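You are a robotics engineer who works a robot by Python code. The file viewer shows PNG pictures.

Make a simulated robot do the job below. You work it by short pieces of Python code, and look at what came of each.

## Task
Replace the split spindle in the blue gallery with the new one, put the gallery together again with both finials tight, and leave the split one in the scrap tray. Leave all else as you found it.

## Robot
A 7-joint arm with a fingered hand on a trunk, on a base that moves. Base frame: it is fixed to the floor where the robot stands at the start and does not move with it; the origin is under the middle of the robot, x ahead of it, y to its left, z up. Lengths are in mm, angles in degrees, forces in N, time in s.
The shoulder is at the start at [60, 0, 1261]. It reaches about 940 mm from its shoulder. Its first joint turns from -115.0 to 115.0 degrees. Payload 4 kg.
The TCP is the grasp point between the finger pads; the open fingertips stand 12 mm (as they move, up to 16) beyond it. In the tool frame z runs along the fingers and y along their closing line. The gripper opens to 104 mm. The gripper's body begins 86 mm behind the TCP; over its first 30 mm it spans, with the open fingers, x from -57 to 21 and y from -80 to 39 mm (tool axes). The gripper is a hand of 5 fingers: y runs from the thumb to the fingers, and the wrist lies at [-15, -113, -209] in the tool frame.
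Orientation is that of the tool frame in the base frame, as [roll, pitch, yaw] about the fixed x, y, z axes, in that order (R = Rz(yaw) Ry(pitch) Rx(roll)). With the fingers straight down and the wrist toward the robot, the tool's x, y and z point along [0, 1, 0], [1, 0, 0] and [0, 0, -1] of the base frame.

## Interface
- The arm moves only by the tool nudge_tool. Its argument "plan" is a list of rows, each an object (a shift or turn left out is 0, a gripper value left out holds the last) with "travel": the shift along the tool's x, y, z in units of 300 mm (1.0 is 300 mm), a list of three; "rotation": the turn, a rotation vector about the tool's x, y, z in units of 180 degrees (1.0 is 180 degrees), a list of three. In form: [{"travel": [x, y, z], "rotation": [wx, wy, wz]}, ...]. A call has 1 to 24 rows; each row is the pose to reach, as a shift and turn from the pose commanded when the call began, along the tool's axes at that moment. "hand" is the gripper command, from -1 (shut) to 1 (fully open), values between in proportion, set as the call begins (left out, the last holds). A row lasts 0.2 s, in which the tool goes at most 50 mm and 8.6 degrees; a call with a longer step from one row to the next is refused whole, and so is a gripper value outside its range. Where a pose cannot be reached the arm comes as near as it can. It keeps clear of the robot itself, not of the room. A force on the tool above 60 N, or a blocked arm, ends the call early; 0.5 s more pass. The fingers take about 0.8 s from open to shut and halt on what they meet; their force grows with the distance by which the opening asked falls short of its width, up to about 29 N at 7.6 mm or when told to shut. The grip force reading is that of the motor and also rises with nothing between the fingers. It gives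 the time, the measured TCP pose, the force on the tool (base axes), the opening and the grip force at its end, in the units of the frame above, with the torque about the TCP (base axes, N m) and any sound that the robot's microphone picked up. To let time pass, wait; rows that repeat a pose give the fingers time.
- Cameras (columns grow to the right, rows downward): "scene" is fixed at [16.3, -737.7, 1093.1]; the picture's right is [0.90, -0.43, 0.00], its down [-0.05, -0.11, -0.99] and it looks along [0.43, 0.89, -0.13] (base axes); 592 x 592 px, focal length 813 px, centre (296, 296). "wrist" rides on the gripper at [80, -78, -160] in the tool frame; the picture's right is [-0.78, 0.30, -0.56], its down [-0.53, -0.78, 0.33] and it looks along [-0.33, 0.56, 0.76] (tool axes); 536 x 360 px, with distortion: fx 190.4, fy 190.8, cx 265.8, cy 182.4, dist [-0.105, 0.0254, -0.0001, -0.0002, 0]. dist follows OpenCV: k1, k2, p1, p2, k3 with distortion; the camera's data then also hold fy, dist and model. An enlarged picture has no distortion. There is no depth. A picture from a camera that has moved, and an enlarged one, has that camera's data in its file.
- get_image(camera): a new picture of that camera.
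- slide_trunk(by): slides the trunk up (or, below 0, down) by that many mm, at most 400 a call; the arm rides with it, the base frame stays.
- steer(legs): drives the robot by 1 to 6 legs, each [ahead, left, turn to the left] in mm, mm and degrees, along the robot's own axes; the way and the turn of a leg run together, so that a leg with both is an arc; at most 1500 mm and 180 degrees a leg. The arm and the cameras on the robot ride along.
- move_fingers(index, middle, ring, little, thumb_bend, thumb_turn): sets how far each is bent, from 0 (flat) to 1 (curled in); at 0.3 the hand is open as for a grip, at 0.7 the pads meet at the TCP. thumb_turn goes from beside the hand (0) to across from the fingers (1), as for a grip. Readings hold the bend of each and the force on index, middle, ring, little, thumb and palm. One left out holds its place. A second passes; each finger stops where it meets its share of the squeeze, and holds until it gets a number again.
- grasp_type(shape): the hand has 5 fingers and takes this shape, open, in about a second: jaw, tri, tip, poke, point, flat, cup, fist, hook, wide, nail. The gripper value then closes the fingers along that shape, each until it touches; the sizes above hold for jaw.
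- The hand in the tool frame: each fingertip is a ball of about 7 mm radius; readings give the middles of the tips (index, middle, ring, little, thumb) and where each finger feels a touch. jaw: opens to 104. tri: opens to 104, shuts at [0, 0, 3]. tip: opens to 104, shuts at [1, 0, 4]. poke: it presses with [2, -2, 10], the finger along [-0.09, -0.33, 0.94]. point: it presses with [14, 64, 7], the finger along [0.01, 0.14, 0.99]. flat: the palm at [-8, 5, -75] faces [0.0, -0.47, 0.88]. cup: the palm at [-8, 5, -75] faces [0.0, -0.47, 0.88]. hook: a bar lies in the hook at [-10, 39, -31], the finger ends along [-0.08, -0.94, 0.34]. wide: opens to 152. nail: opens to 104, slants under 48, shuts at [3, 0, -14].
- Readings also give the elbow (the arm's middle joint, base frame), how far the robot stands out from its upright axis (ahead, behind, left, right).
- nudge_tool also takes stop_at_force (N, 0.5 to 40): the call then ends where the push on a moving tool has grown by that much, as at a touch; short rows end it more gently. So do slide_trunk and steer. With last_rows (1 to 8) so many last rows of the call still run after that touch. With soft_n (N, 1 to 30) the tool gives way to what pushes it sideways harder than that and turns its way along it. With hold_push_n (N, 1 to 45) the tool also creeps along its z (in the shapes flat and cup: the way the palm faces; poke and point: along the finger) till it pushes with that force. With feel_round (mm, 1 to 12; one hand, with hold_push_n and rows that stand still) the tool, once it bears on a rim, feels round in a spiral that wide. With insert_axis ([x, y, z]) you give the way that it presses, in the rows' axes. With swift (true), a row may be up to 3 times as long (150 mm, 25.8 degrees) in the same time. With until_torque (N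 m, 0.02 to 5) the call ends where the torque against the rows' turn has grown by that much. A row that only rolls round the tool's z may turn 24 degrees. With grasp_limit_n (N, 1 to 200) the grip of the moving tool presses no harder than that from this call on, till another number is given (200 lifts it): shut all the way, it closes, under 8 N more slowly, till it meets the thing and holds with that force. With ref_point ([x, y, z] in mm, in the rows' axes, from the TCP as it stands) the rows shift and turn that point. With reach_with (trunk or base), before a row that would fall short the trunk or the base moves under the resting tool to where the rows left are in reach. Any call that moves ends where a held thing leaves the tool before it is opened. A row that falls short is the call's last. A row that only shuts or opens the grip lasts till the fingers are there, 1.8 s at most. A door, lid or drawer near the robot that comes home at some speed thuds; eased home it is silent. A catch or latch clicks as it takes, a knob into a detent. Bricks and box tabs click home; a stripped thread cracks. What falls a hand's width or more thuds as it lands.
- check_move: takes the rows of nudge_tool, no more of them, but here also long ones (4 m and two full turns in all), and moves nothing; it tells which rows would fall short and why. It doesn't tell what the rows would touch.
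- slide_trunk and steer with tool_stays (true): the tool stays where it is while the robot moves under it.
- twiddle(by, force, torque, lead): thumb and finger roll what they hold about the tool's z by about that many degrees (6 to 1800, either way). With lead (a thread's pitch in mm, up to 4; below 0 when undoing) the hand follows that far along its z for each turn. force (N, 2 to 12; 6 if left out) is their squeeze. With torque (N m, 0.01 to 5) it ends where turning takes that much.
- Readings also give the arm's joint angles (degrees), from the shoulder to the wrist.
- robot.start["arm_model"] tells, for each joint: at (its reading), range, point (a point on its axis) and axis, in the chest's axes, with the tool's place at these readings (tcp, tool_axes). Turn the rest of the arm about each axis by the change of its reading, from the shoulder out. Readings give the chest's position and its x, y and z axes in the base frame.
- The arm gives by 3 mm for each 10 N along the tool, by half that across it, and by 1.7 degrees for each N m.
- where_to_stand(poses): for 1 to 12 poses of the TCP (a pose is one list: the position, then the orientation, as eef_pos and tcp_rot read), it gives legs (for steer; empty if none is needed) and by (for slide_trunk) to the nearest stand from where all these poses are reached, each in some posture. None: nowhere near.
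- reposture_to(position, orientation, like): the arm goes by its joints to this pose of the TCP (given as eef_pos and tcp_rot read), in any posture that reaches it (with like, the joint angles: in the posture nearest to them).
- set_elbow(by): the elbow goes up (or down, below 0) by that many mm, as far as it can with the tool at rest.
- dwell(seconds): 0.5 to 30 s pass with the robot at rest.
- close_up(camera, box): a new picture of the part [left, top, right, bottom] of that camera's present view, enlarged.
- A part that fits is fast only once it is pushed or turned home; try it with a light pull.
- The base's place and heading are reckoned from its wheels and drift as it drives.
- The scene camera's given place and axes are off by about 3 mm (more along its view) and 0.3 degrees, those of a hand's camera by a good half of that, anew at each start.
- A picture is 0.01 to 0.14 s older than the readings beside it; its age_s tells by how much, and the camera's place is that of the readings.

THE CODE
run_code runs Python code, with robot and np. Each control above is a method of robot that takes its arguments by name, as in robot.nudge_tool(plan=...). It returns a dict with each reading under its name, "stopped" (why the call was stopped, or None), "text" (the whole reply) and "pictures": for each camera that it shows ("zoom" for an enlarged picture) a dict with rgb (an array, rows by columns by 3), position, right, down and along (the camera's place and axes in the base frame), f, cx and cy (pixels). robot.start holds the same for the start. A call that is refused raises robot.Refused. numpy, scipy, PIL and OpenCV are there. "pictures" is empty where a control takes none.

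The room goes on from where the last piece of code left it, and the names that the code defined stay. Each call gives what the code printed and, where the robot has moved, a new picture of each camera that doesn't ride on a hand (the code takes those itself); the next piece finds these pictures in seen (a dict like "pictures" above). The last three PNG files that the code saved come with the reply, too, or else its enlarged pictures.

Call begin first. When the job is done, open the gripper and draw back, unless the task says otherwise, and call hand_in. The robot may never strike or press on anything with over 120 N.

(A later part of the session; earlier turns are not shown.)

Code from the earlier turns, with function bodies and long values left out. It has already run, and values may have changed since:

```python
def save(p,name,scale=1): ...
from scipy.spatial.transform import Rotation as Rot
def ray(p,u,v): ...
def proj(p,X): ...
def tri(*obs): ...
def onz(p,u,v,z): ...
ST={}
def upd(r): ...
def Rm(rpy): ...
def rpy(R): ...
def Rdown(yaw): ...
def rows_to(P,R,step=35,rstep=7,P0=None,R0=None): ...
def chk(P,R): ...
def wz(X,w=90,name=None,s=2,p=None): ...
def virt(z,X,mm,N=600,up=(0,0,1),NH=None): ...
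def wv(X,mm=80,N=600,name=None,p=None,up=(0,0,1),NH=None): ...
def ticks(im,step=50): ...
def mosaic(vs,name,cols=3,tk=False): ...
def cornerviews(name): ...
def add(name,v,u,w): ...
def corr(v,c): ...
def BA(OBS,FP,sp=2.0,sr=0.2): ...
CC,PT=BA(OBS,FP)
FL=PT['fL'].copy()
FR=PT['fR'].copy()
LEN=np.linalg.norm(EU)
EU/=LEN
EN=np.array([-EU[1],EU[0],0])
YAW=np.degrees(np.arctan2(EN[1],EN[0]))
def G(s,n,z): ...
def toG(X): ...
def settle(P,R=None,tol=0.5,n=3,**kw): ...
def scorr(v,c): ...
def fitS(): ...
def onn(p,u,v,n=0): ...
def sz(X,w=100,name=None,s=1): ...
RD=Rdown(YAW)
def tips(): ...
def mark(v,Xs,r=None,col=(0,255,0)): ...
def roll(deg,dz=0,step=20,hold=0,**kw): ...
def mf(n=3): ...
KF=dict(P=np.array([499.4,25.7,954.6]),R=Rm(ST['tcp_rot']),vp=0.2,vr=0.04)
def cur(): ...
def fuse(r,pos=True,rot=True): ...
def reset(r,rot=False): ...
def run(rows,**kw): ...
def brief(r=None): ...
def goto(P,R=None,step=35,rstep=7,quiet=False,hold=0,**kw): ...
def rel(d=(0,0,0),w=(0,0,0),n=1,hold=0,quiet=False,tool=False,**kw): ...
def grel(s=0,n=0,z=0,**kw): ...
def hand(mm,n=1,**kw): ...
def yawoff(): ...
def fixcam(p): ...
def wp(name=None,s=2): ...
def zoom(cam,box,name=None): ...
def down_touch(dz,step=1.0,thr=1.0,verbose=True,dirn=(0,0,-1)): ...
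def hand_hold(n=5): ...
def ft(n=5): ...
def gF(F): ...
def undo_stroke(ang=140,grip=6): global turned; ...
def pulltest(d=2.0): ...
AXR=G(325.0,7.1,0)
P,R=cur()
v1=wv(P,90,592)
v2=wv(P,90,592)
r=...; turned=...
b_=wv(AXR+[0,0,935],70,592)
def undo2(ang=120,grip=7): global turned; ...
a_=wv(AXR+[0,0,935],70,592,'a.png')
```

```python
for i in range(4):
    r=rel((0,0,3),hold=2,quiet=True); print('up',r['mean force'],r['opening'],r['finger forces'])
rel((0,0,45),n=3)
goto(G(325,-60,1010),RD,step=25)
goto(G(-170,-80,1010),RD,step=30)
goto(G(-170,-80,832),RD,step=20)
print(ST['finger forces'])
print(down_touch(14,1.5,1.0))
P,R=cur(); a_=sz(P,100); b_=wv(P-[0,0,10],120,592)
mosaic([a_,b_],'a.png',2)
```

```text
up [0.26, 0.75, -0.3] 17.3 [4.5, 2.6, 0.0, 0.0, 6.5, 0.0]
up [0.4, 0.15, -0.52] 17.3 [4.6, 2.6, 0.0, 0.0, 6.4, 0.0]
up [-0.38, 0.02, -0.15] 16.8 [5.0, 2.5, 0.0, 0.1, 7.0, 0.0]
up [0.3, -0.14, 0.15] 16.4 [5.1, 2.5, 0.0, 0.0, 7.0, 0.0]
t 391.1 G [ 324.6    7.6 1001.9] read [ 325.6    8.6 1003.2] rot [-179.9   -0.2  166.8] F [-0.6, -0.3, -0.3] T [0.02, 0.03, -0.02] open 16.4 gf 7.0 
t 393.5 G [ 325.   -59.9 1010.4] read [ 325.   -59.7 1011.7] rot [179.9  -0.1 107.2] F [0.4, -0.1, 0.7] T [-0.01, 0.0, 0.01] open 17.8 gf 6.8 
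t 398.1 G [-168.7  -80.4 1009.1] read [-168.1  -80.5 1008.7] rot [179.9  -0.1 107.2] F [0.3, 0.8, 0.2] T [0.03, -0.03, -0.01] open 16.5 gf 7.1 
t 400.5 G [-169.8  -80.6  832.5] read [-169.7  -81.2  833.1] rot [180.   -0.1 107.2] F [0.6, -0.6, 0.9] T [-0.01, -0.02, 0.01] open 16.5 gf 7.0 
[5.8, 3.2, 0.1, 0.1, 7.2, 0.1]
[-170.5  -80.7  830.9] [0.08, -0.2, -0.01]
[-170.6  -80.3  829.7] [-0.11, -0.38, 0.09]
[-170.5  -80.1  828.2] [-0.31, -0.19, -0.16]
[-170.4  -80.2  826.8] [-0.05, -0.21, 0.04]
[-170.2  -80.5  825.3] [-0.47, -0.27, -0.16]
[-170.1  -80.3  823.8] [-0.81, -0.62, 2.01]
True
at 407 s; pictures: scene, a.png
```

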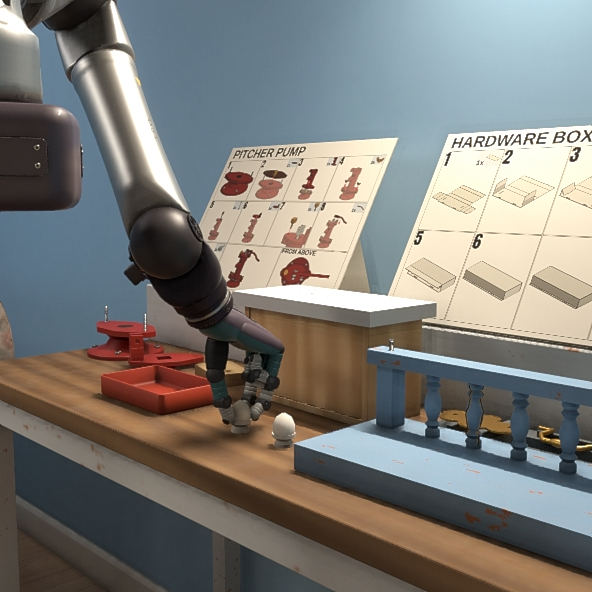

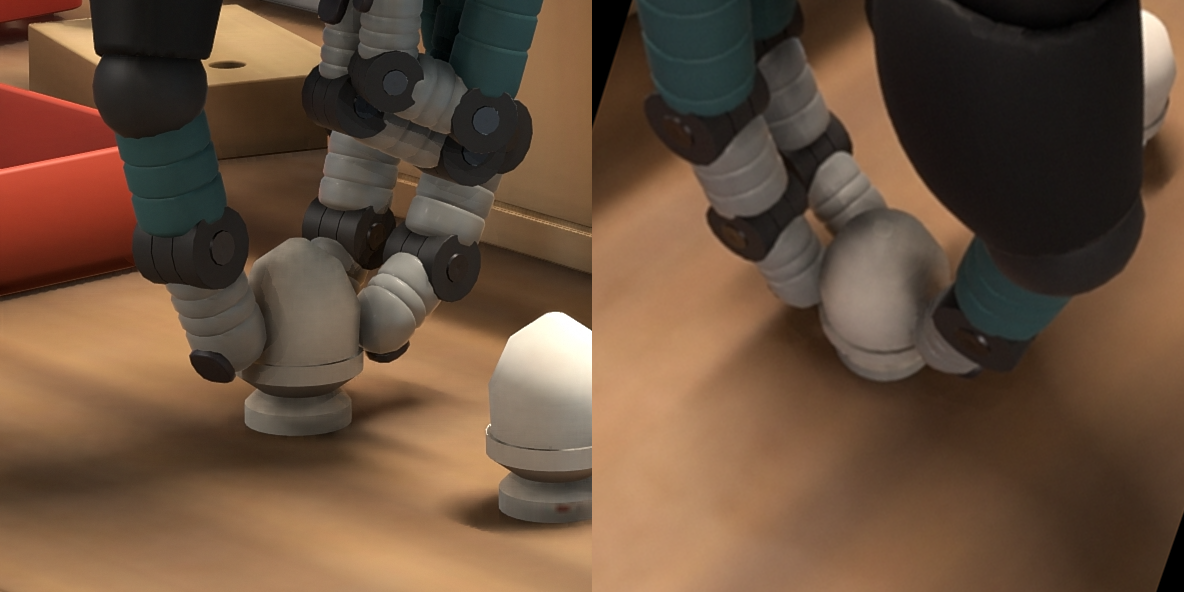

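```python
rel((0,0,0.7),quiet=True)
hand(30,2); hand(46,2)
FINR=cur()[0]
rel((0,0,50),n=3,quiet=True)
goto(G(-170,-80,1000),RD,quiet=True)
FP={'sL':G(1.5,-1,925),'rFL':G(-21,-15,912),'bFL':G(-24,-126,826),'sR':G(325,7,925),'rFR':G(348,-7,912),'bFR':G(356,-118,826)}
VIEWS=[]
def jig(n=4):
    for i in range(n): rel((0,0,2.5 if i%2==0 else -2.5),hold=1,quiet=True)
def cornerviews(name,mm=30):
    p=wp(); vs={k:wv(X,mm,300,p=p) for k,X in FP.items()}
    VIEWS.append(vs); mosaic(list(vs.values()),name,3,True)
goto(G(100,-80,1000),Rdown(YAW-10)); jig(); cornerviews('a.png')
goto(G(260,-60,1000),Rdown(YAW+50)); jig(); cornerviews('b.png')
goto(G(380,-70,1010),Rdown(YAW+10)); jig(); cornerviews('c.png')
```

```text
t 415.2 G [  99.9  -80.6 1001.3] read [  99.9  -81.1 1002.6] rot [180.    0.   97.2] F [0.5, 1.0, -0.2] T [0.02, 0.04, -0.01] open 45.7 gf 0.1 
t 421.8 G [259.7 -59.7 999.2] read [259.2 -59.2 998.1] rot [179.9  -0.1 157. ] F [0.0, -0.3, 0.0] T [0.0, 0.01, -0.01] open 45.7 gf 0.1 
t 426.5 G [ 380.   -70.3 1010.4] read [ 380.2  -71.1 1011.3] rot [179.8   0.1 117.1] F [0.3, 0.3, 0.1] T [0.0, -0.01, -0.03] open 45.7 gf 0.1
at 429 s; pictures: scene, a.png, b.png, c.png
```

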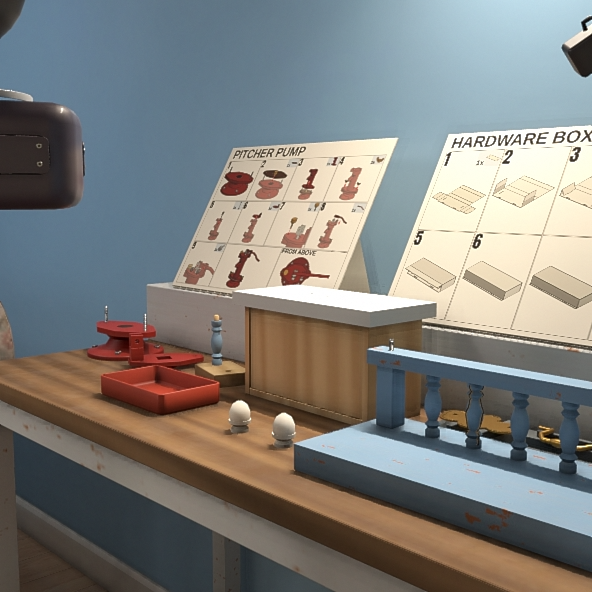

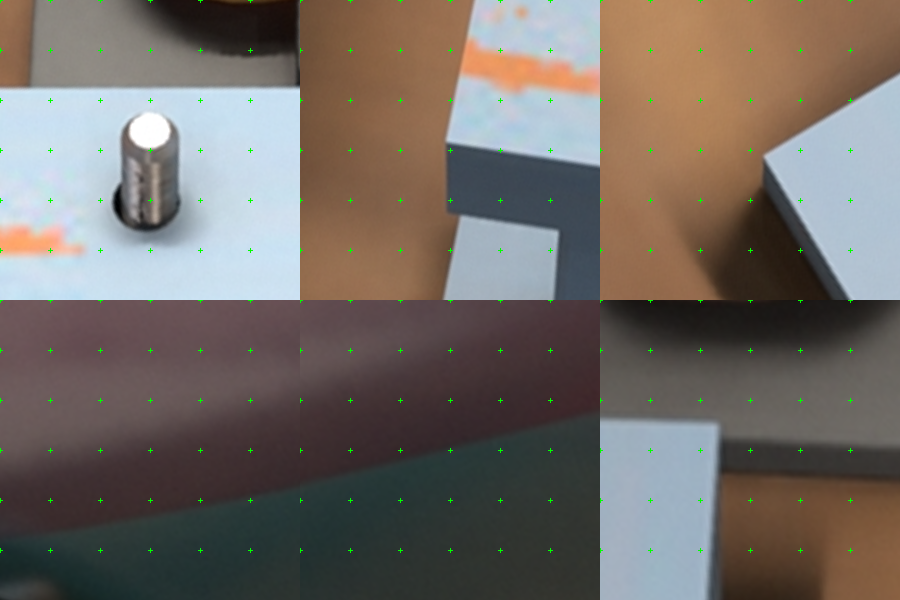

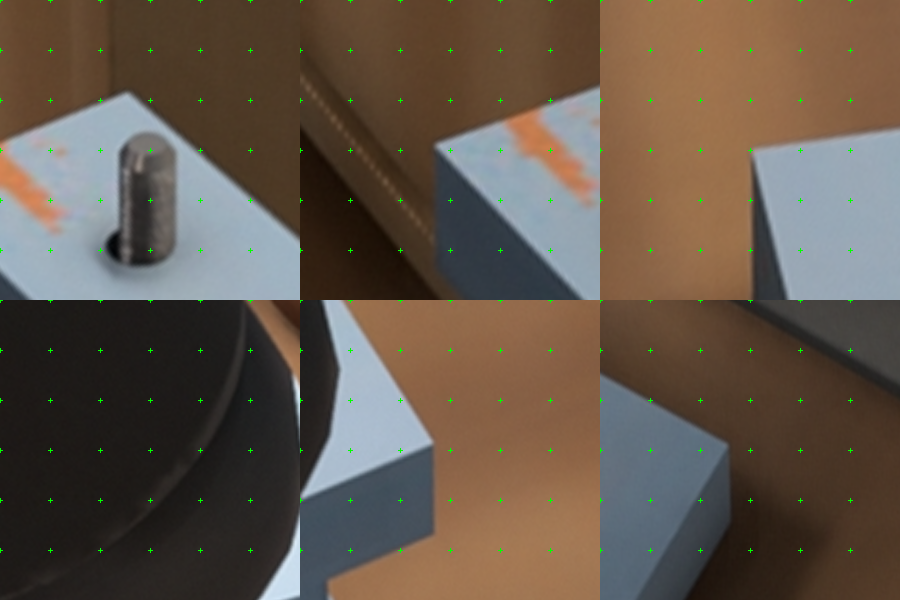

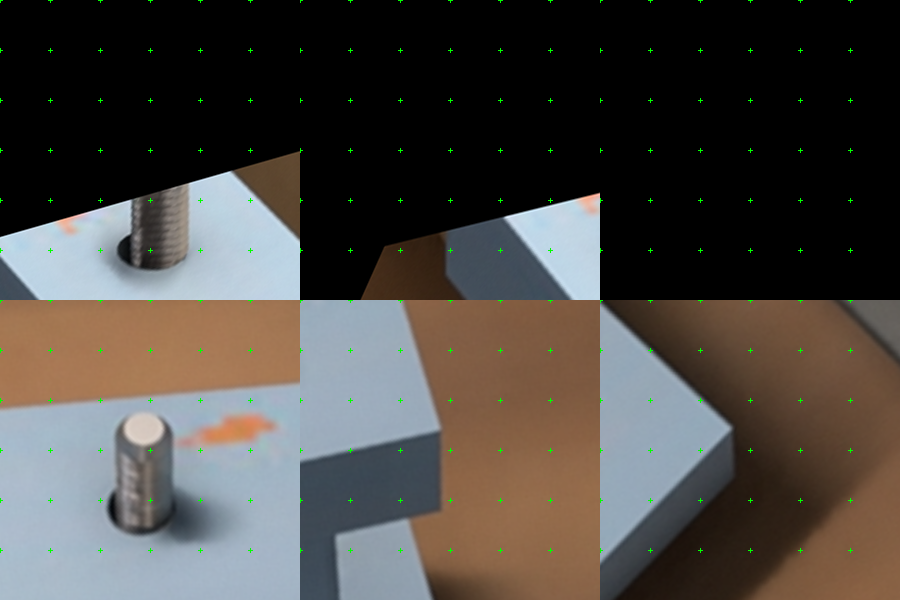

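```python
OBS=[]
def add(name,v,u,w):
    q=dict(v)
    # undo the present correction
    P,R=v['tcp']; dR=R@Rot.from_rotvec(CC[3:6],degrees=True).as_matrix()@R.T
    q['position']=np.array(v['position'])-R@CC[:3]
    for k in('right','down','along'): q[k]=dR.T@np.array(v[k])
    OBS.append((name,q,float(u),float(w)))
v=VIEWS[0]; add('sL',v['sL'],149.5,131); add('rFL',v['rFL'],146,142); add('bFL',v['bFL'],163,156); add('bFR',v['bFR'],119,124)
v=VIEWS[1]; add('sL',v['sL'],147,145); add('rFL',v['rFL'],134,144); add('bFL',v['bFL'],152,149); add('rFR',v['rFR'],133,143); add('bFR',v['bFR'],129,145)
v=VIEWS[2]; add('sR',v['sR'],144,129); add('rFR',v['rFR'],141,130); add('bFR',v['bFR'],132,127)
goto(G(340,-50,1000),Rdown(YAW-50)); jig(); cornerviews('a.png')
goto(G(340,0,1020),Rdown(YAW+70)); jig(); cornerviews('b.png')
goto(G(40,-20,1010),Rdown(YAW+70)); jig(); cornerviews('c.png')
```

```text
t 431.6 G [339.8 -50.  999.9] read [339.3 -50.2 999.7] rot [-180.     0.1   57.2] F [-1.0, -0.2, 0.5] T [-0.01, -0.02, -0.03] open 45.7 gf 0.0 
t 439.7 G [ 340.5   -0.1 1020. ] read [ 341.4   -0.3 1020.1] rot [-179.9   -0.1  177. ] F [0.6, 0.2, -0.5] T [-0.01, 0.0, 0.0] open 45.7 gf 0.1 
t 445.6 G [  39.9  -19.9 1010.1] read [  39.8  -19.7 1010.2] rot [-180.     0.1  177.2] F [0.2, -0.6, 0.0] T [0.0, -0.02, -0.02] open 45.7 gf 0.1
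at 448 s; pictures: scene, a.png, b.png, c.png
```

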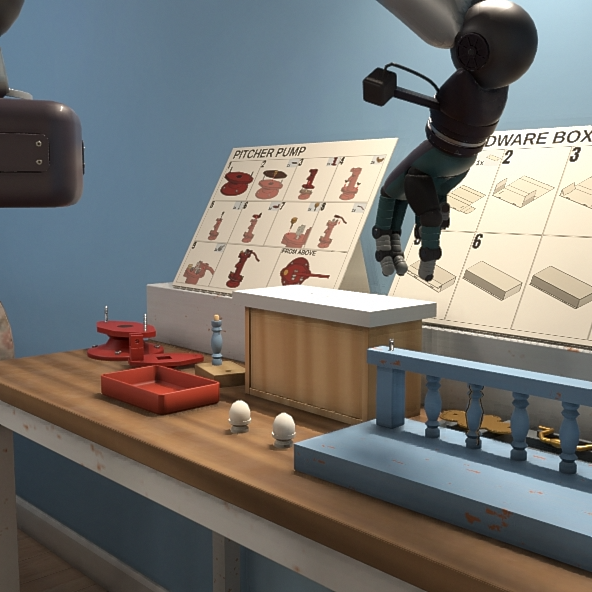

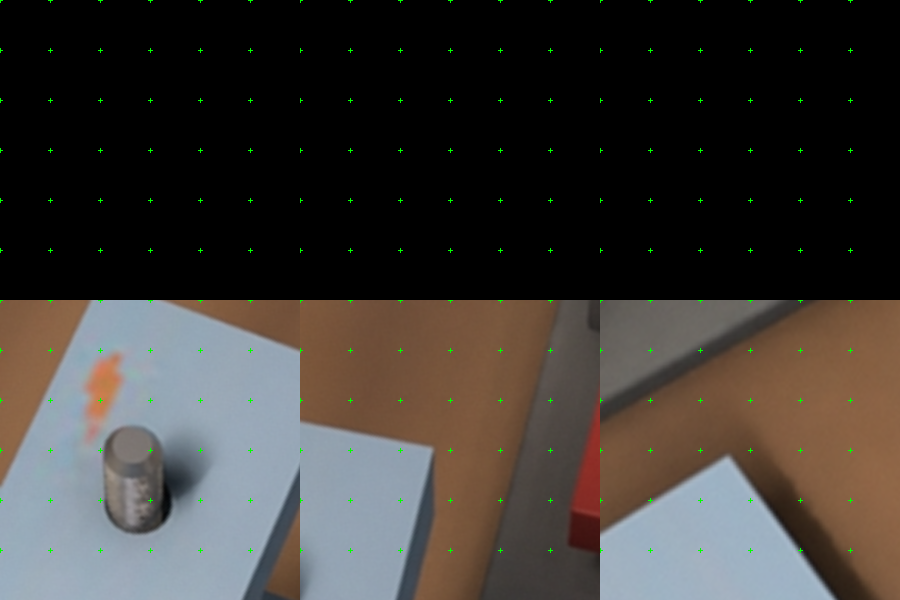

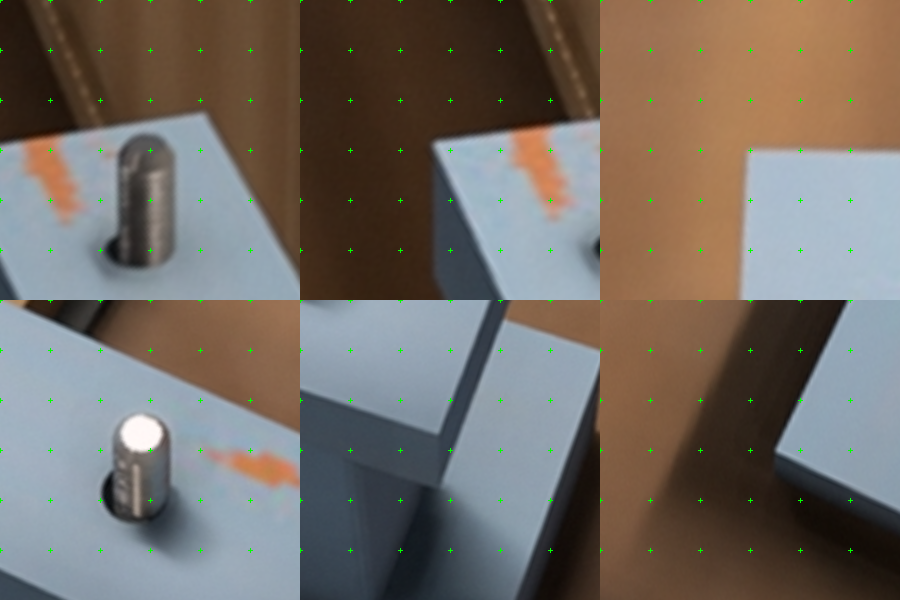

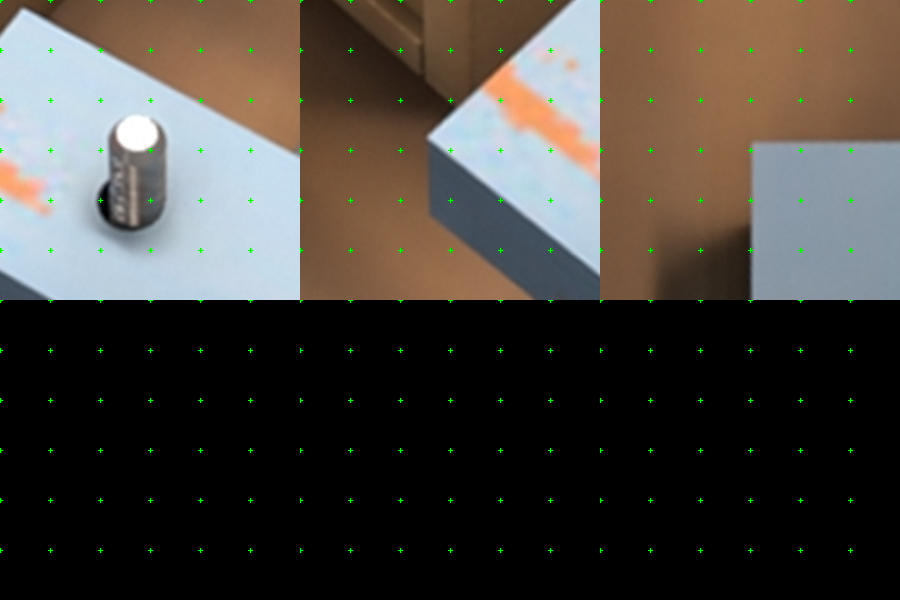

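```python
v=VIEWS[3]; add('sR',v['sR'],132,145); add('rFR',v['rFR'],134,147); add('bFR',v['bFR'],129,154)
v=VIEWS[4]; add('sL',v['sL'],147,146); add('rFL',v['rFL'],132,143); add('bFL',v['bFL'],147,150); add('sR',v['sR'],141,133); add('rFR',v['rFR'],138,135); add('bFR',v['bFR'],176,151)
v=VIEWS[5]; add('sL',v['sL'],137,132); add('rFL',v['rFL'],127,137); add('bFL',v['bFL'],152,142)
CC0=CC.copy()
CC1,PT1=BA(OBS,FP)
for k in PT1: print(k,toG(PT1[k]))
# touch the top of the rail with the shut fingers
goto(G(163,3,990),RD,quiet=True)
r=hand(14,2); print(r['fingertips'])
goto(G(163,3,932),RD,step=15); jig(4)
print(down_touch(12,1.0,1.0)); print(ST['fingertips'],ST.get('touch'),ST['finger forces'])
P,R=cur(); a_=sz(P,100); b_=wv(P-[0,0,10],90,592)
mosaic([a_,b_],'a.png',2)
rel((0,0,15))
```

```text
cam [-0.43, -2.57, -0.13, 0.06, 0.24, 0.15] sd [0.64, 0.49, 1.99, 0.1, 0.12, 0.05]
bFL [373.6  10.8 828.6] [0.3 0.4 2.2]
bFR [ 494.7 -348.4  827.4] [0.3 0.3 2.2]
rFL [479.3  41.6 914.1] [0.3 0.4 2.1]
rFR [ 597.7 -308.4  912.2] [0.4 0.2 2.1]
sL [500.9  24.3 926.5] [0.3 0.4 2.1]
sR [ 604.6 -282.1  925.3] [0.4 0.3 2.2]
[('sL', [-0.2, 0.3]), ('rFL', [-0.2, 0.2]), ('bFL', [-0.2, -0.0]), ('bFR', [0.3, 0.5]), ('sL', [0.1, -0.3]), ('rFL', [0.0, -0.2]), ('bFL', [0.0, -0.1]), ('rFR', [-0.3, -0.2]), ('bFR', [-0.5, -0.5]), ('sR', [-0.5, 0.5]), ('rFR', [-0.3, 0.6]), ('bFR', [-0.2, 0.3]), ('sR', [-0.1, -0.6]), ('rFR', [-0.1, -0.5]), ('bFR', [-0.2, -0.6]), ('sL', [0.1, -0.0]), ('rFL', [0.1, -0.0]), ('bFL', [0.2, 0.0]), ('sR', [0.1, -0.0]), ('rFR', [0.1, 0.1]), ('bFR', [-0.1, -0.1]), ('sL', [0.2, 0.2]), ('rFL', [0.2, 0.1]), ('bFL', [-0.1, 0.3])]
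bFL [ -23.2 -126.4  828.6]
bFR [ 355.8 -116.4  827.4]
rFL [-21.5 -16.3 914.1]
rFR [347.8  -6.2 912.2]
sL [  1.4  -0.8 926.5]
sR [324.7   8.1 925.3]
[[8.9, 13.1, 4.0], [-8.8, 14.6, 3.3], [-24.6, -7.2, -56.5], [-35.9, -8.6, -61.8], [0.0, -13.9, 2.9]]
t 453.9 G [163.    2.5 931.7] read [163.1   1.3 931.1] rot [-180.     0.1  107.1] F [-0.1, 0.6, 0.0] T [-0.01, -0.01, 0.01] open 14.7 gf 0.1 
[163.2   1.9 930.6] [-0.03, -0.32, -0.47]
[163.2   1.9 929.6] [-0.18, 0.23, -0.14]
[163.2   1.9 928.6] [-0.22, 0.13, -0.23]
[163.2   1.9 927.6] [0.03, 0.35, -0.22]
[163.2   1.9 926.6] [0.09, 0.2, -0.44]
[163.2   1.9 925.6] [-0.21, 0.29, 0.41]
[163.2   1.9 924.6] [0.45, 0.17, 0.58]
[163.2   1.9 923.6] [0.83, 0.39, 3.1]
True
[[9.4, 14.0, 4.4], [-8.9, 14.8, 4.0], [-24.8, -7.5, -54.7], [-36.2, -7.9, -60.5], [0.1, -14.8, 2.9]] [None, [-12.7, 11.6, 11.9], None, None, None] [0.1, 2.7, 0.0, 0.1, 0.0, 0.0]
t 466.2 G [163.    1.9 938.4] read [162.2   1.8 937.4] rot [-179.9    0.2  107.1] F [0.0, 0.0, 0.1] T [0.02, -0.01, 0.0] open 15.0 gf 0.1
at 466 s; pictures: scene, a.png
```

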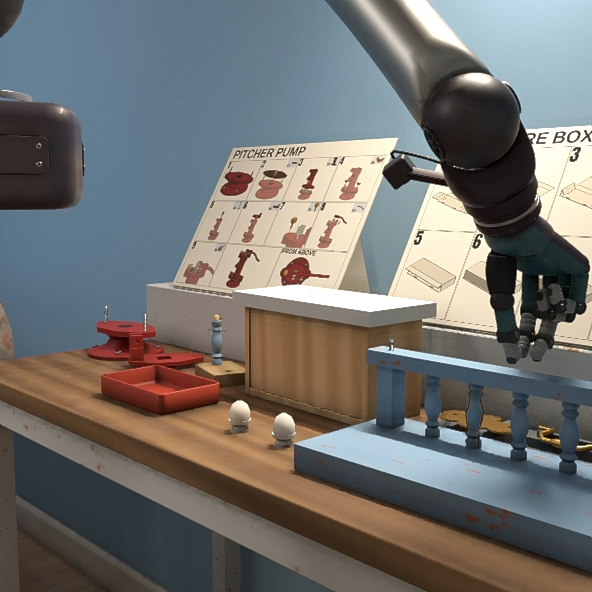

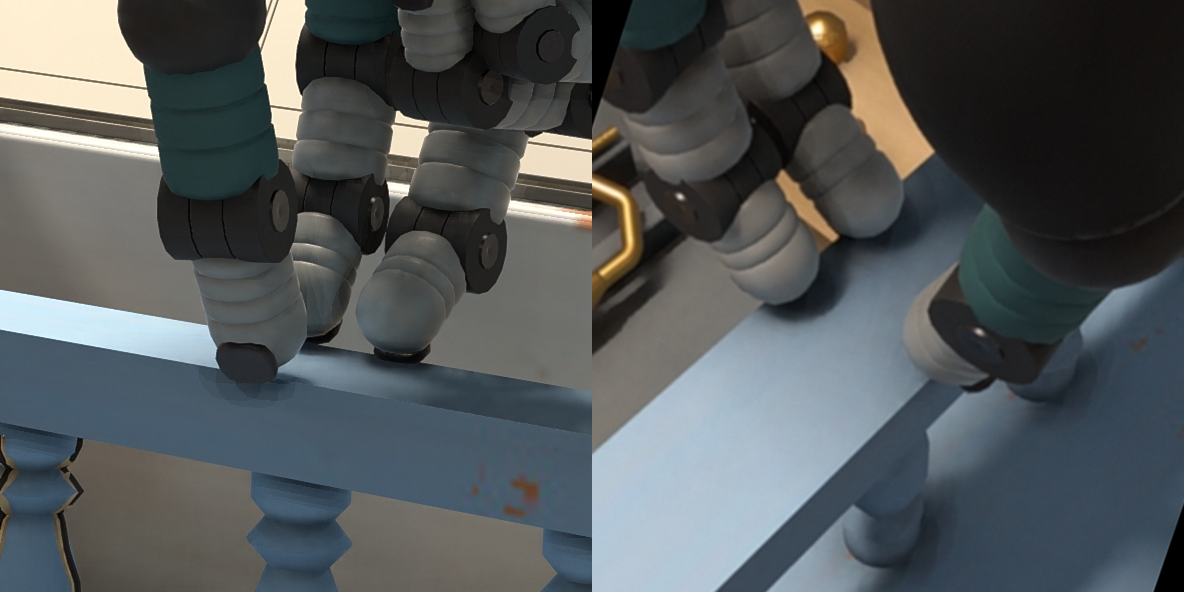

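```python
CC=CC1.copy()
FL0,EU0,EN0,YAW0=FL.copy(),EU.copy(),EN.copy(),YAW
def setframe(L,R_):
    global FL,FR,EU,EN,LEN,YAW,RD
    FL=np.array(L,float);FR=np.array(R_,float)
    EU=(FR-FL)*[1,1,0]; LEN=np.linalg.norm(EU); EU/=LEN; EN=np.array([-EU[1],EU[0],0]); YAW=np.degrees(np.arctan2(EN[1],EN[0])); RD=Rdown(YAW)
    print('frame',FL,FR,LEN,YAW)
setframe(PT1['sL'],PT1['sR'])
for k in PT1: print(k,toG(PT1[k]))
hand(46,2)
goto(G(LEN/2,-0.3,930),RD); jig(4)
goto(G(LEN/2,-0.3,910.5),RD,step=6,hold=2)
F0,T0=ft(4)
def railviews(name,dz=0,dn=0):
    p=wp()
    a=wv(G(10,dn,915+dz),90,592,p=p); b=wv(G(LEN/2-20,dn,905+dz),110,592,p=p)
    c=sz(G(15,dn,910+dz),100); d=sz(G(190,dn,895+dz),130)
    mosaic([a,b,c,d],name,2); return a,b,c,d
r=hand(0,3,grasp_limit_n=16); print(r['fingertips'],r['touch'],r['opening'],r['finger forces'])
F,T=ft(4); print(gF(F-F0),np.round(gF(T-T0),3).tolist())
RV0=railviews('a.png'); SEAT=cur(); brief()
```

```text
frame [500.9  24.3 926.5] [ 604.6 -282.1  925.3] 323.4243096540693 18.697024496700724
bFL [ -28.1 -124.9  828.6]
bFR [ 351.1 -125.3  827.4]
rFL [-23.3 -14.9 914.1]
rFR [346.1 -15.  912.2]
sL [  0.    0.  926.5]
sR [323.4   0.  925.3]
t 467.8 G [161.8  -0.2 930. ] read [162.2   0.6 929.8] rot [180.   -0.  108.7] F [0.9, -1.3, 0.4] T [-0.01, 0.0, 0.01] open 46.0 gf 0.0 
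t 471.6 G [161.7  -0.2 910.5] read [161.9   0.5 910.7] rot [180.   -0.  108.7] F [0.16, -0.03, 0.24] T [-0.02, 0.02, 0.0] open 46.0 gf 0.0 
[[7.5, 17.8, 4.1], [-8.7, 18.4, 2.8], [-24.8, -6.4, -61.3], [-36.7, -6.8, -66.6], [0.4, -20.7, 3.0]] [[8.0, 13.3, 4.6], [-8.9, 12.8, 2.4], None, None, [0.0, -15.3, 3.0]] 23.4 [7.6, 6.9, 0.0, 0.0, 14.4, 0.0]
[-0.4  0.1 -0.1] [0.036, 0.006, 0.028]
t 477.8 G [161.7  -0.2 910.5] read [160.9  -0.3 911.8] rot [180.   -0.  108.7] F [0.12, 0.44, 0.06] T [0.01, -0.01, 0.05] open 22.8 gf 15.9
at 478 s; pictures: scene, a.png
```

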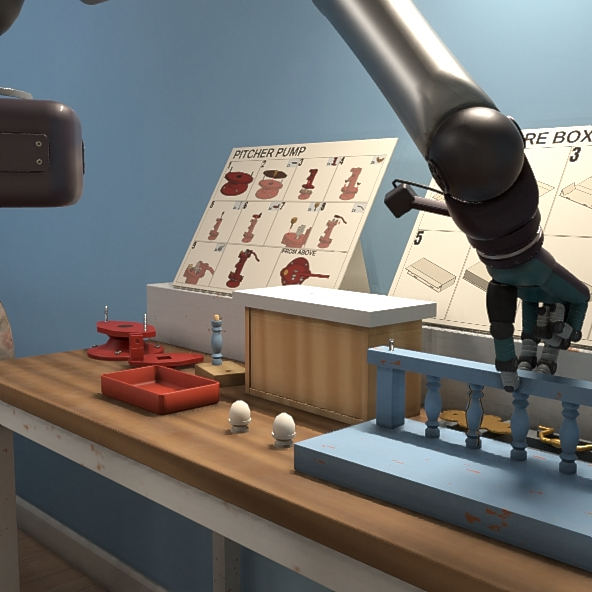

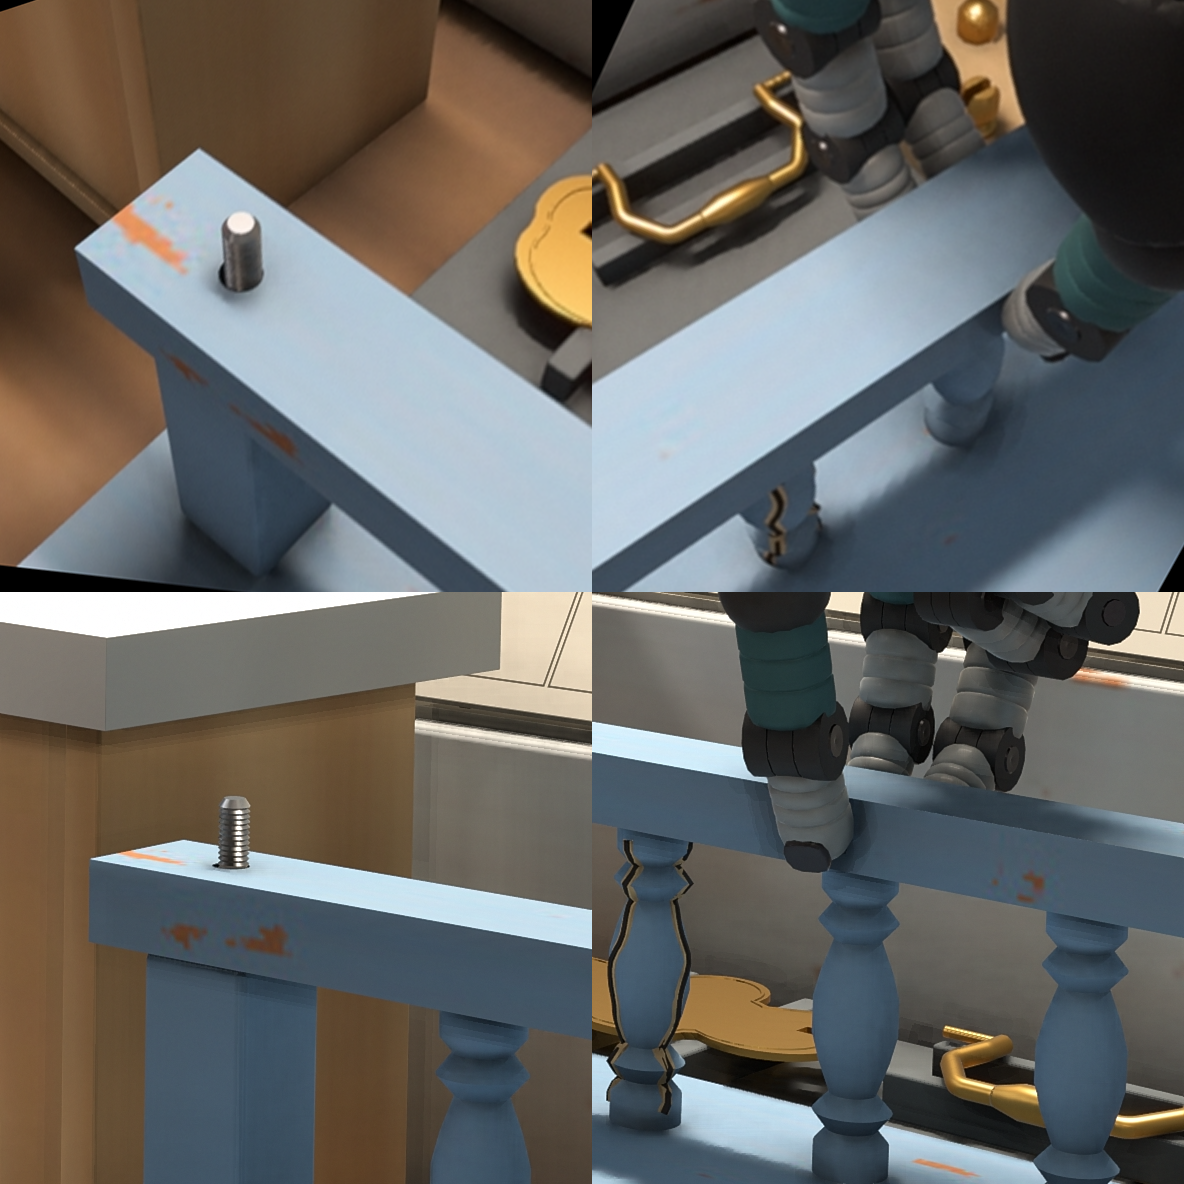

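```python
WSEAT=wp()
for i in range(6):
    r=rel((0,0,2),hold=3,quiet=True); F=gF(np.array(r['mean force'])-F0); print(toG(KF['P']),F,gF(np.array(r['ft_torque'])-T0).round(2).tolist())
    if F[2]<-6: break
c=sz(G(50,0,875),150); d=sz(G(180,0,870),150)
mosaic([c,d],'a.png',2)
```

```text
[161.7  -0.2 912.5] [-0.2  0.2 -1.1] [0.03, -0.0, 0.03]
[161.8  -0.2 914.4] [-0.   0.1 -1.2] [0.02, 0.03, -0.02]
[161.8  -0.2 916.4] [-0.1  0.1 -1.2] [0.02, 0.03, 0.04]
[161.8  -0.2 918.4] [-0.3 -0.1 -1.1] [-0.02, 0.01, 0.0]
[161.8  -0.2 920.4] [ 0.  -0.4 -1.3] [-0.0, 0.02, -0.01]
[161.9  -0.3 922.5] [-0.3  0.4 -1.5] [0.03, 0.01, 0.01]
at 483 s; pictures: scene, a.png
```

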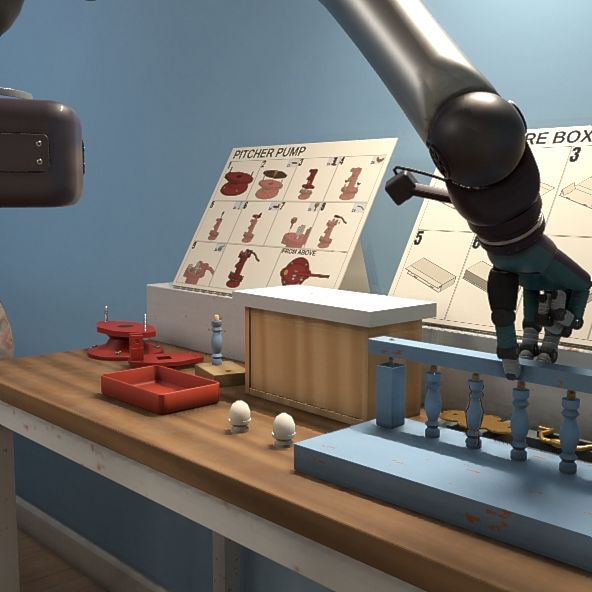

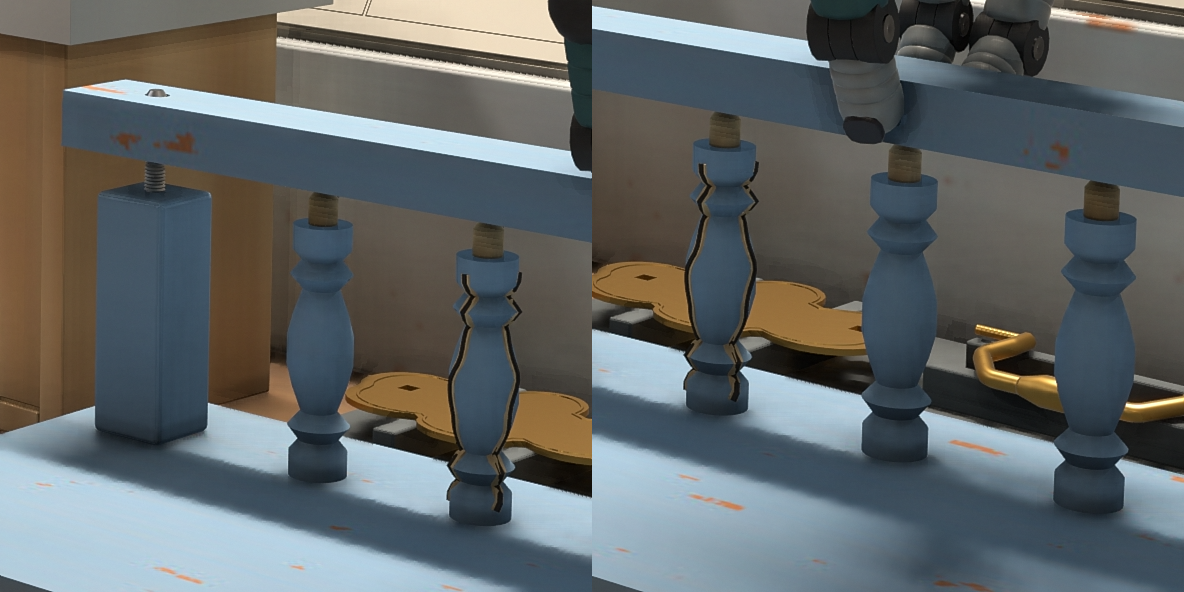

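```python
for i in range(5):
    r=rel((0,0,3),hold=3,quiet=True); F=gF(np.array(r['mean force'])-F0); print(toG(KF['P']),F,gF(np.array(r['ft_torque'])-T0).round(2).tolist())
    if F[2]<-6: break
RV1=railviews('a.png',dz=20); P1=cur()
r=rel((0,0,6),n=2,hold=3); 
RV2=railviews('b.png',dz=20); P2=cur()
```

```text
[161.8  -0.2 925.5] [-0.   0.1 -1. ] [-0.0, -0.01, -0.02]
[161.8  -0.2 928.5] [-0.2  1.2 -1.5] [0.03, 0.01, 0.0]
[161.8  -0.3 931.5] [ 0.3  1.1 -1.4] [0.03, 0.04, 0.01]
[161.8  -0.3 934.5] [ 0.3  1.1 -1.5] [0.02, 0.02, 0.02]
[161.8  -0.3 937.5] [-0.1  1.8 -1.6] [0.03, -0.02, 0.02]
t 488.8 G [161.7  -0.4 943.5] read [161.1  -0.8 943.8] rot [179.9  -0.2 108.7] F [-0.05, -0.28, -1.04] T [0.0, 0.02, 0.01] open 23.5 gf 15.9
at 489 s; pictures: scene, a.png, b.png
```

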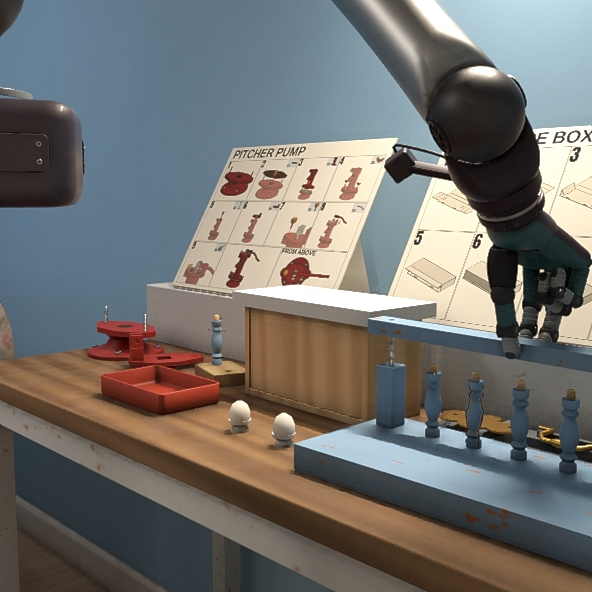

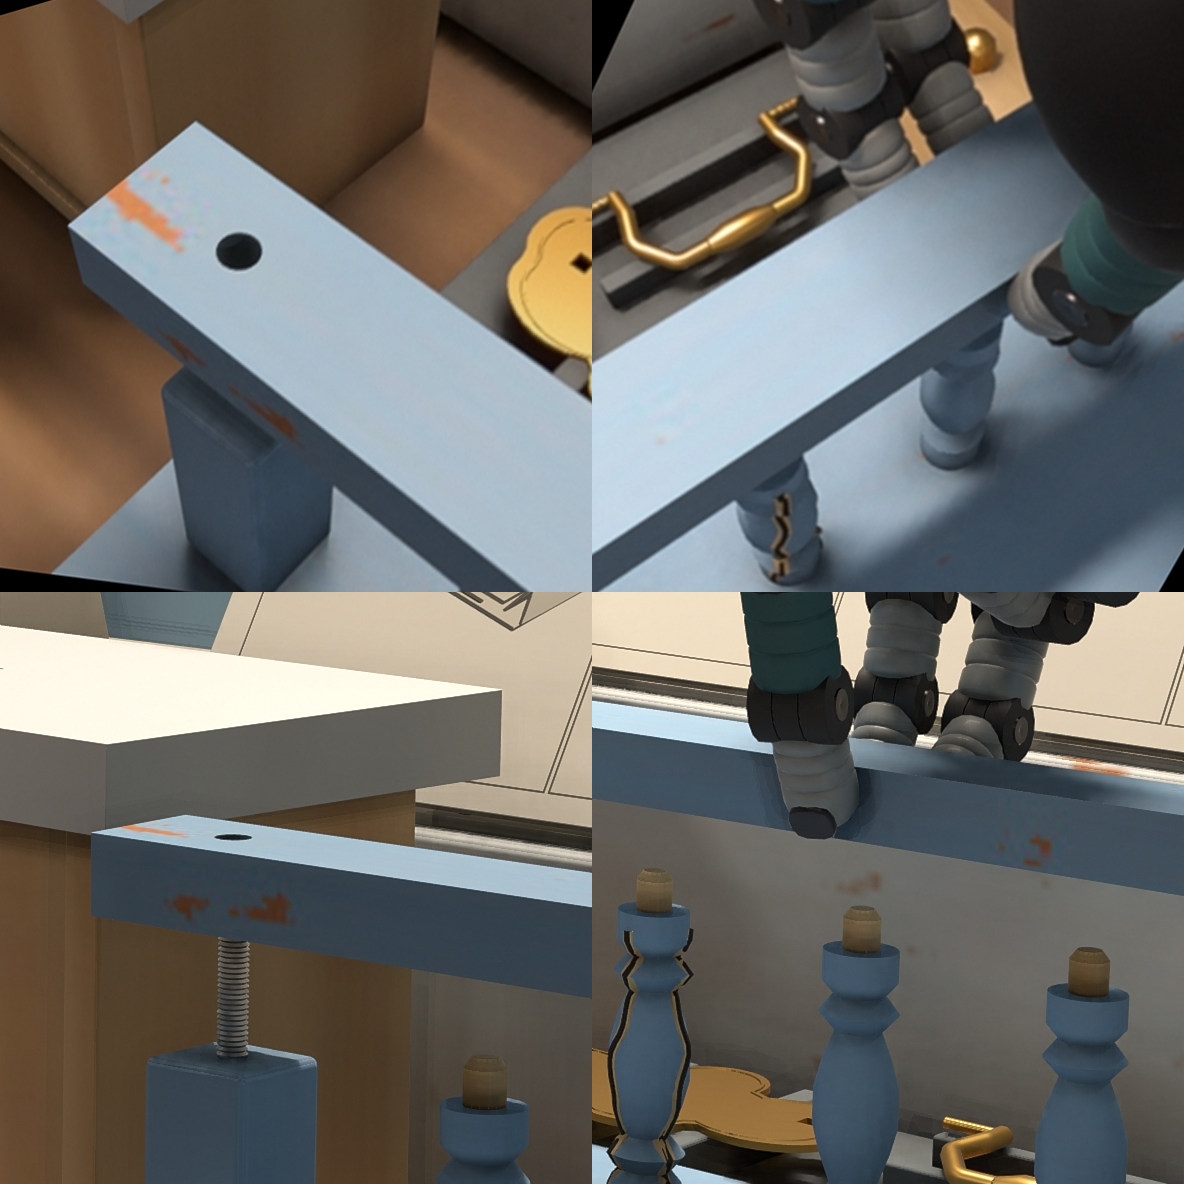

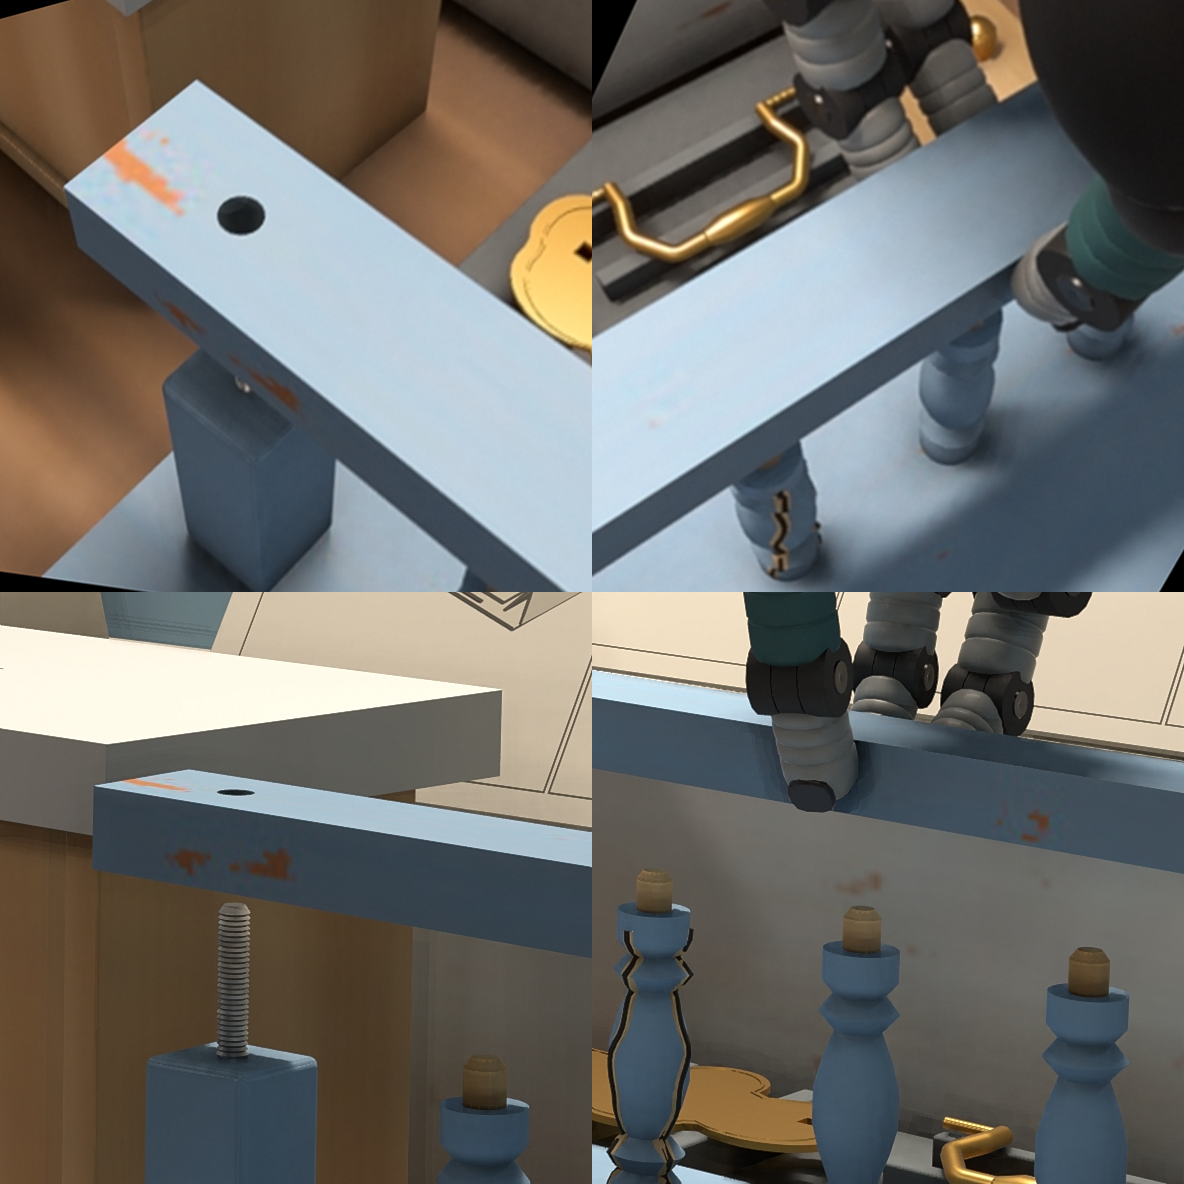

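```python
for i in range(4):
    r=rel((0,0,4),hold=3,quiet=True); F=gF(np.array(r['mean force'])-F0); print(toG(KF['P']),F,gF(np.array(r['ft_torque'])-T0).round(2).tolist())
RV3=railviews('a.png',dz=45); P3=cur()
wp('b.png')
```

```text
[161.7  -0.3 947.5] [ 0.3 -0.  -1.5] [0.03, -0.0, -0.04]
[161.7  -0.3 951.5] [-0.4 -0.  -1.2] [0.01, 0.03, 0.03]
[161.6  -0.3 955.5] [ 0.2  0.3 -1.2] [-0.01, -0.02, -0.03]
[161.6  -0.2 959.6] [ 0.2 -0.  -1. ] [0.0, -0.02, 0.01]
at 493 s; pictures: scene, a.png, b.png
```

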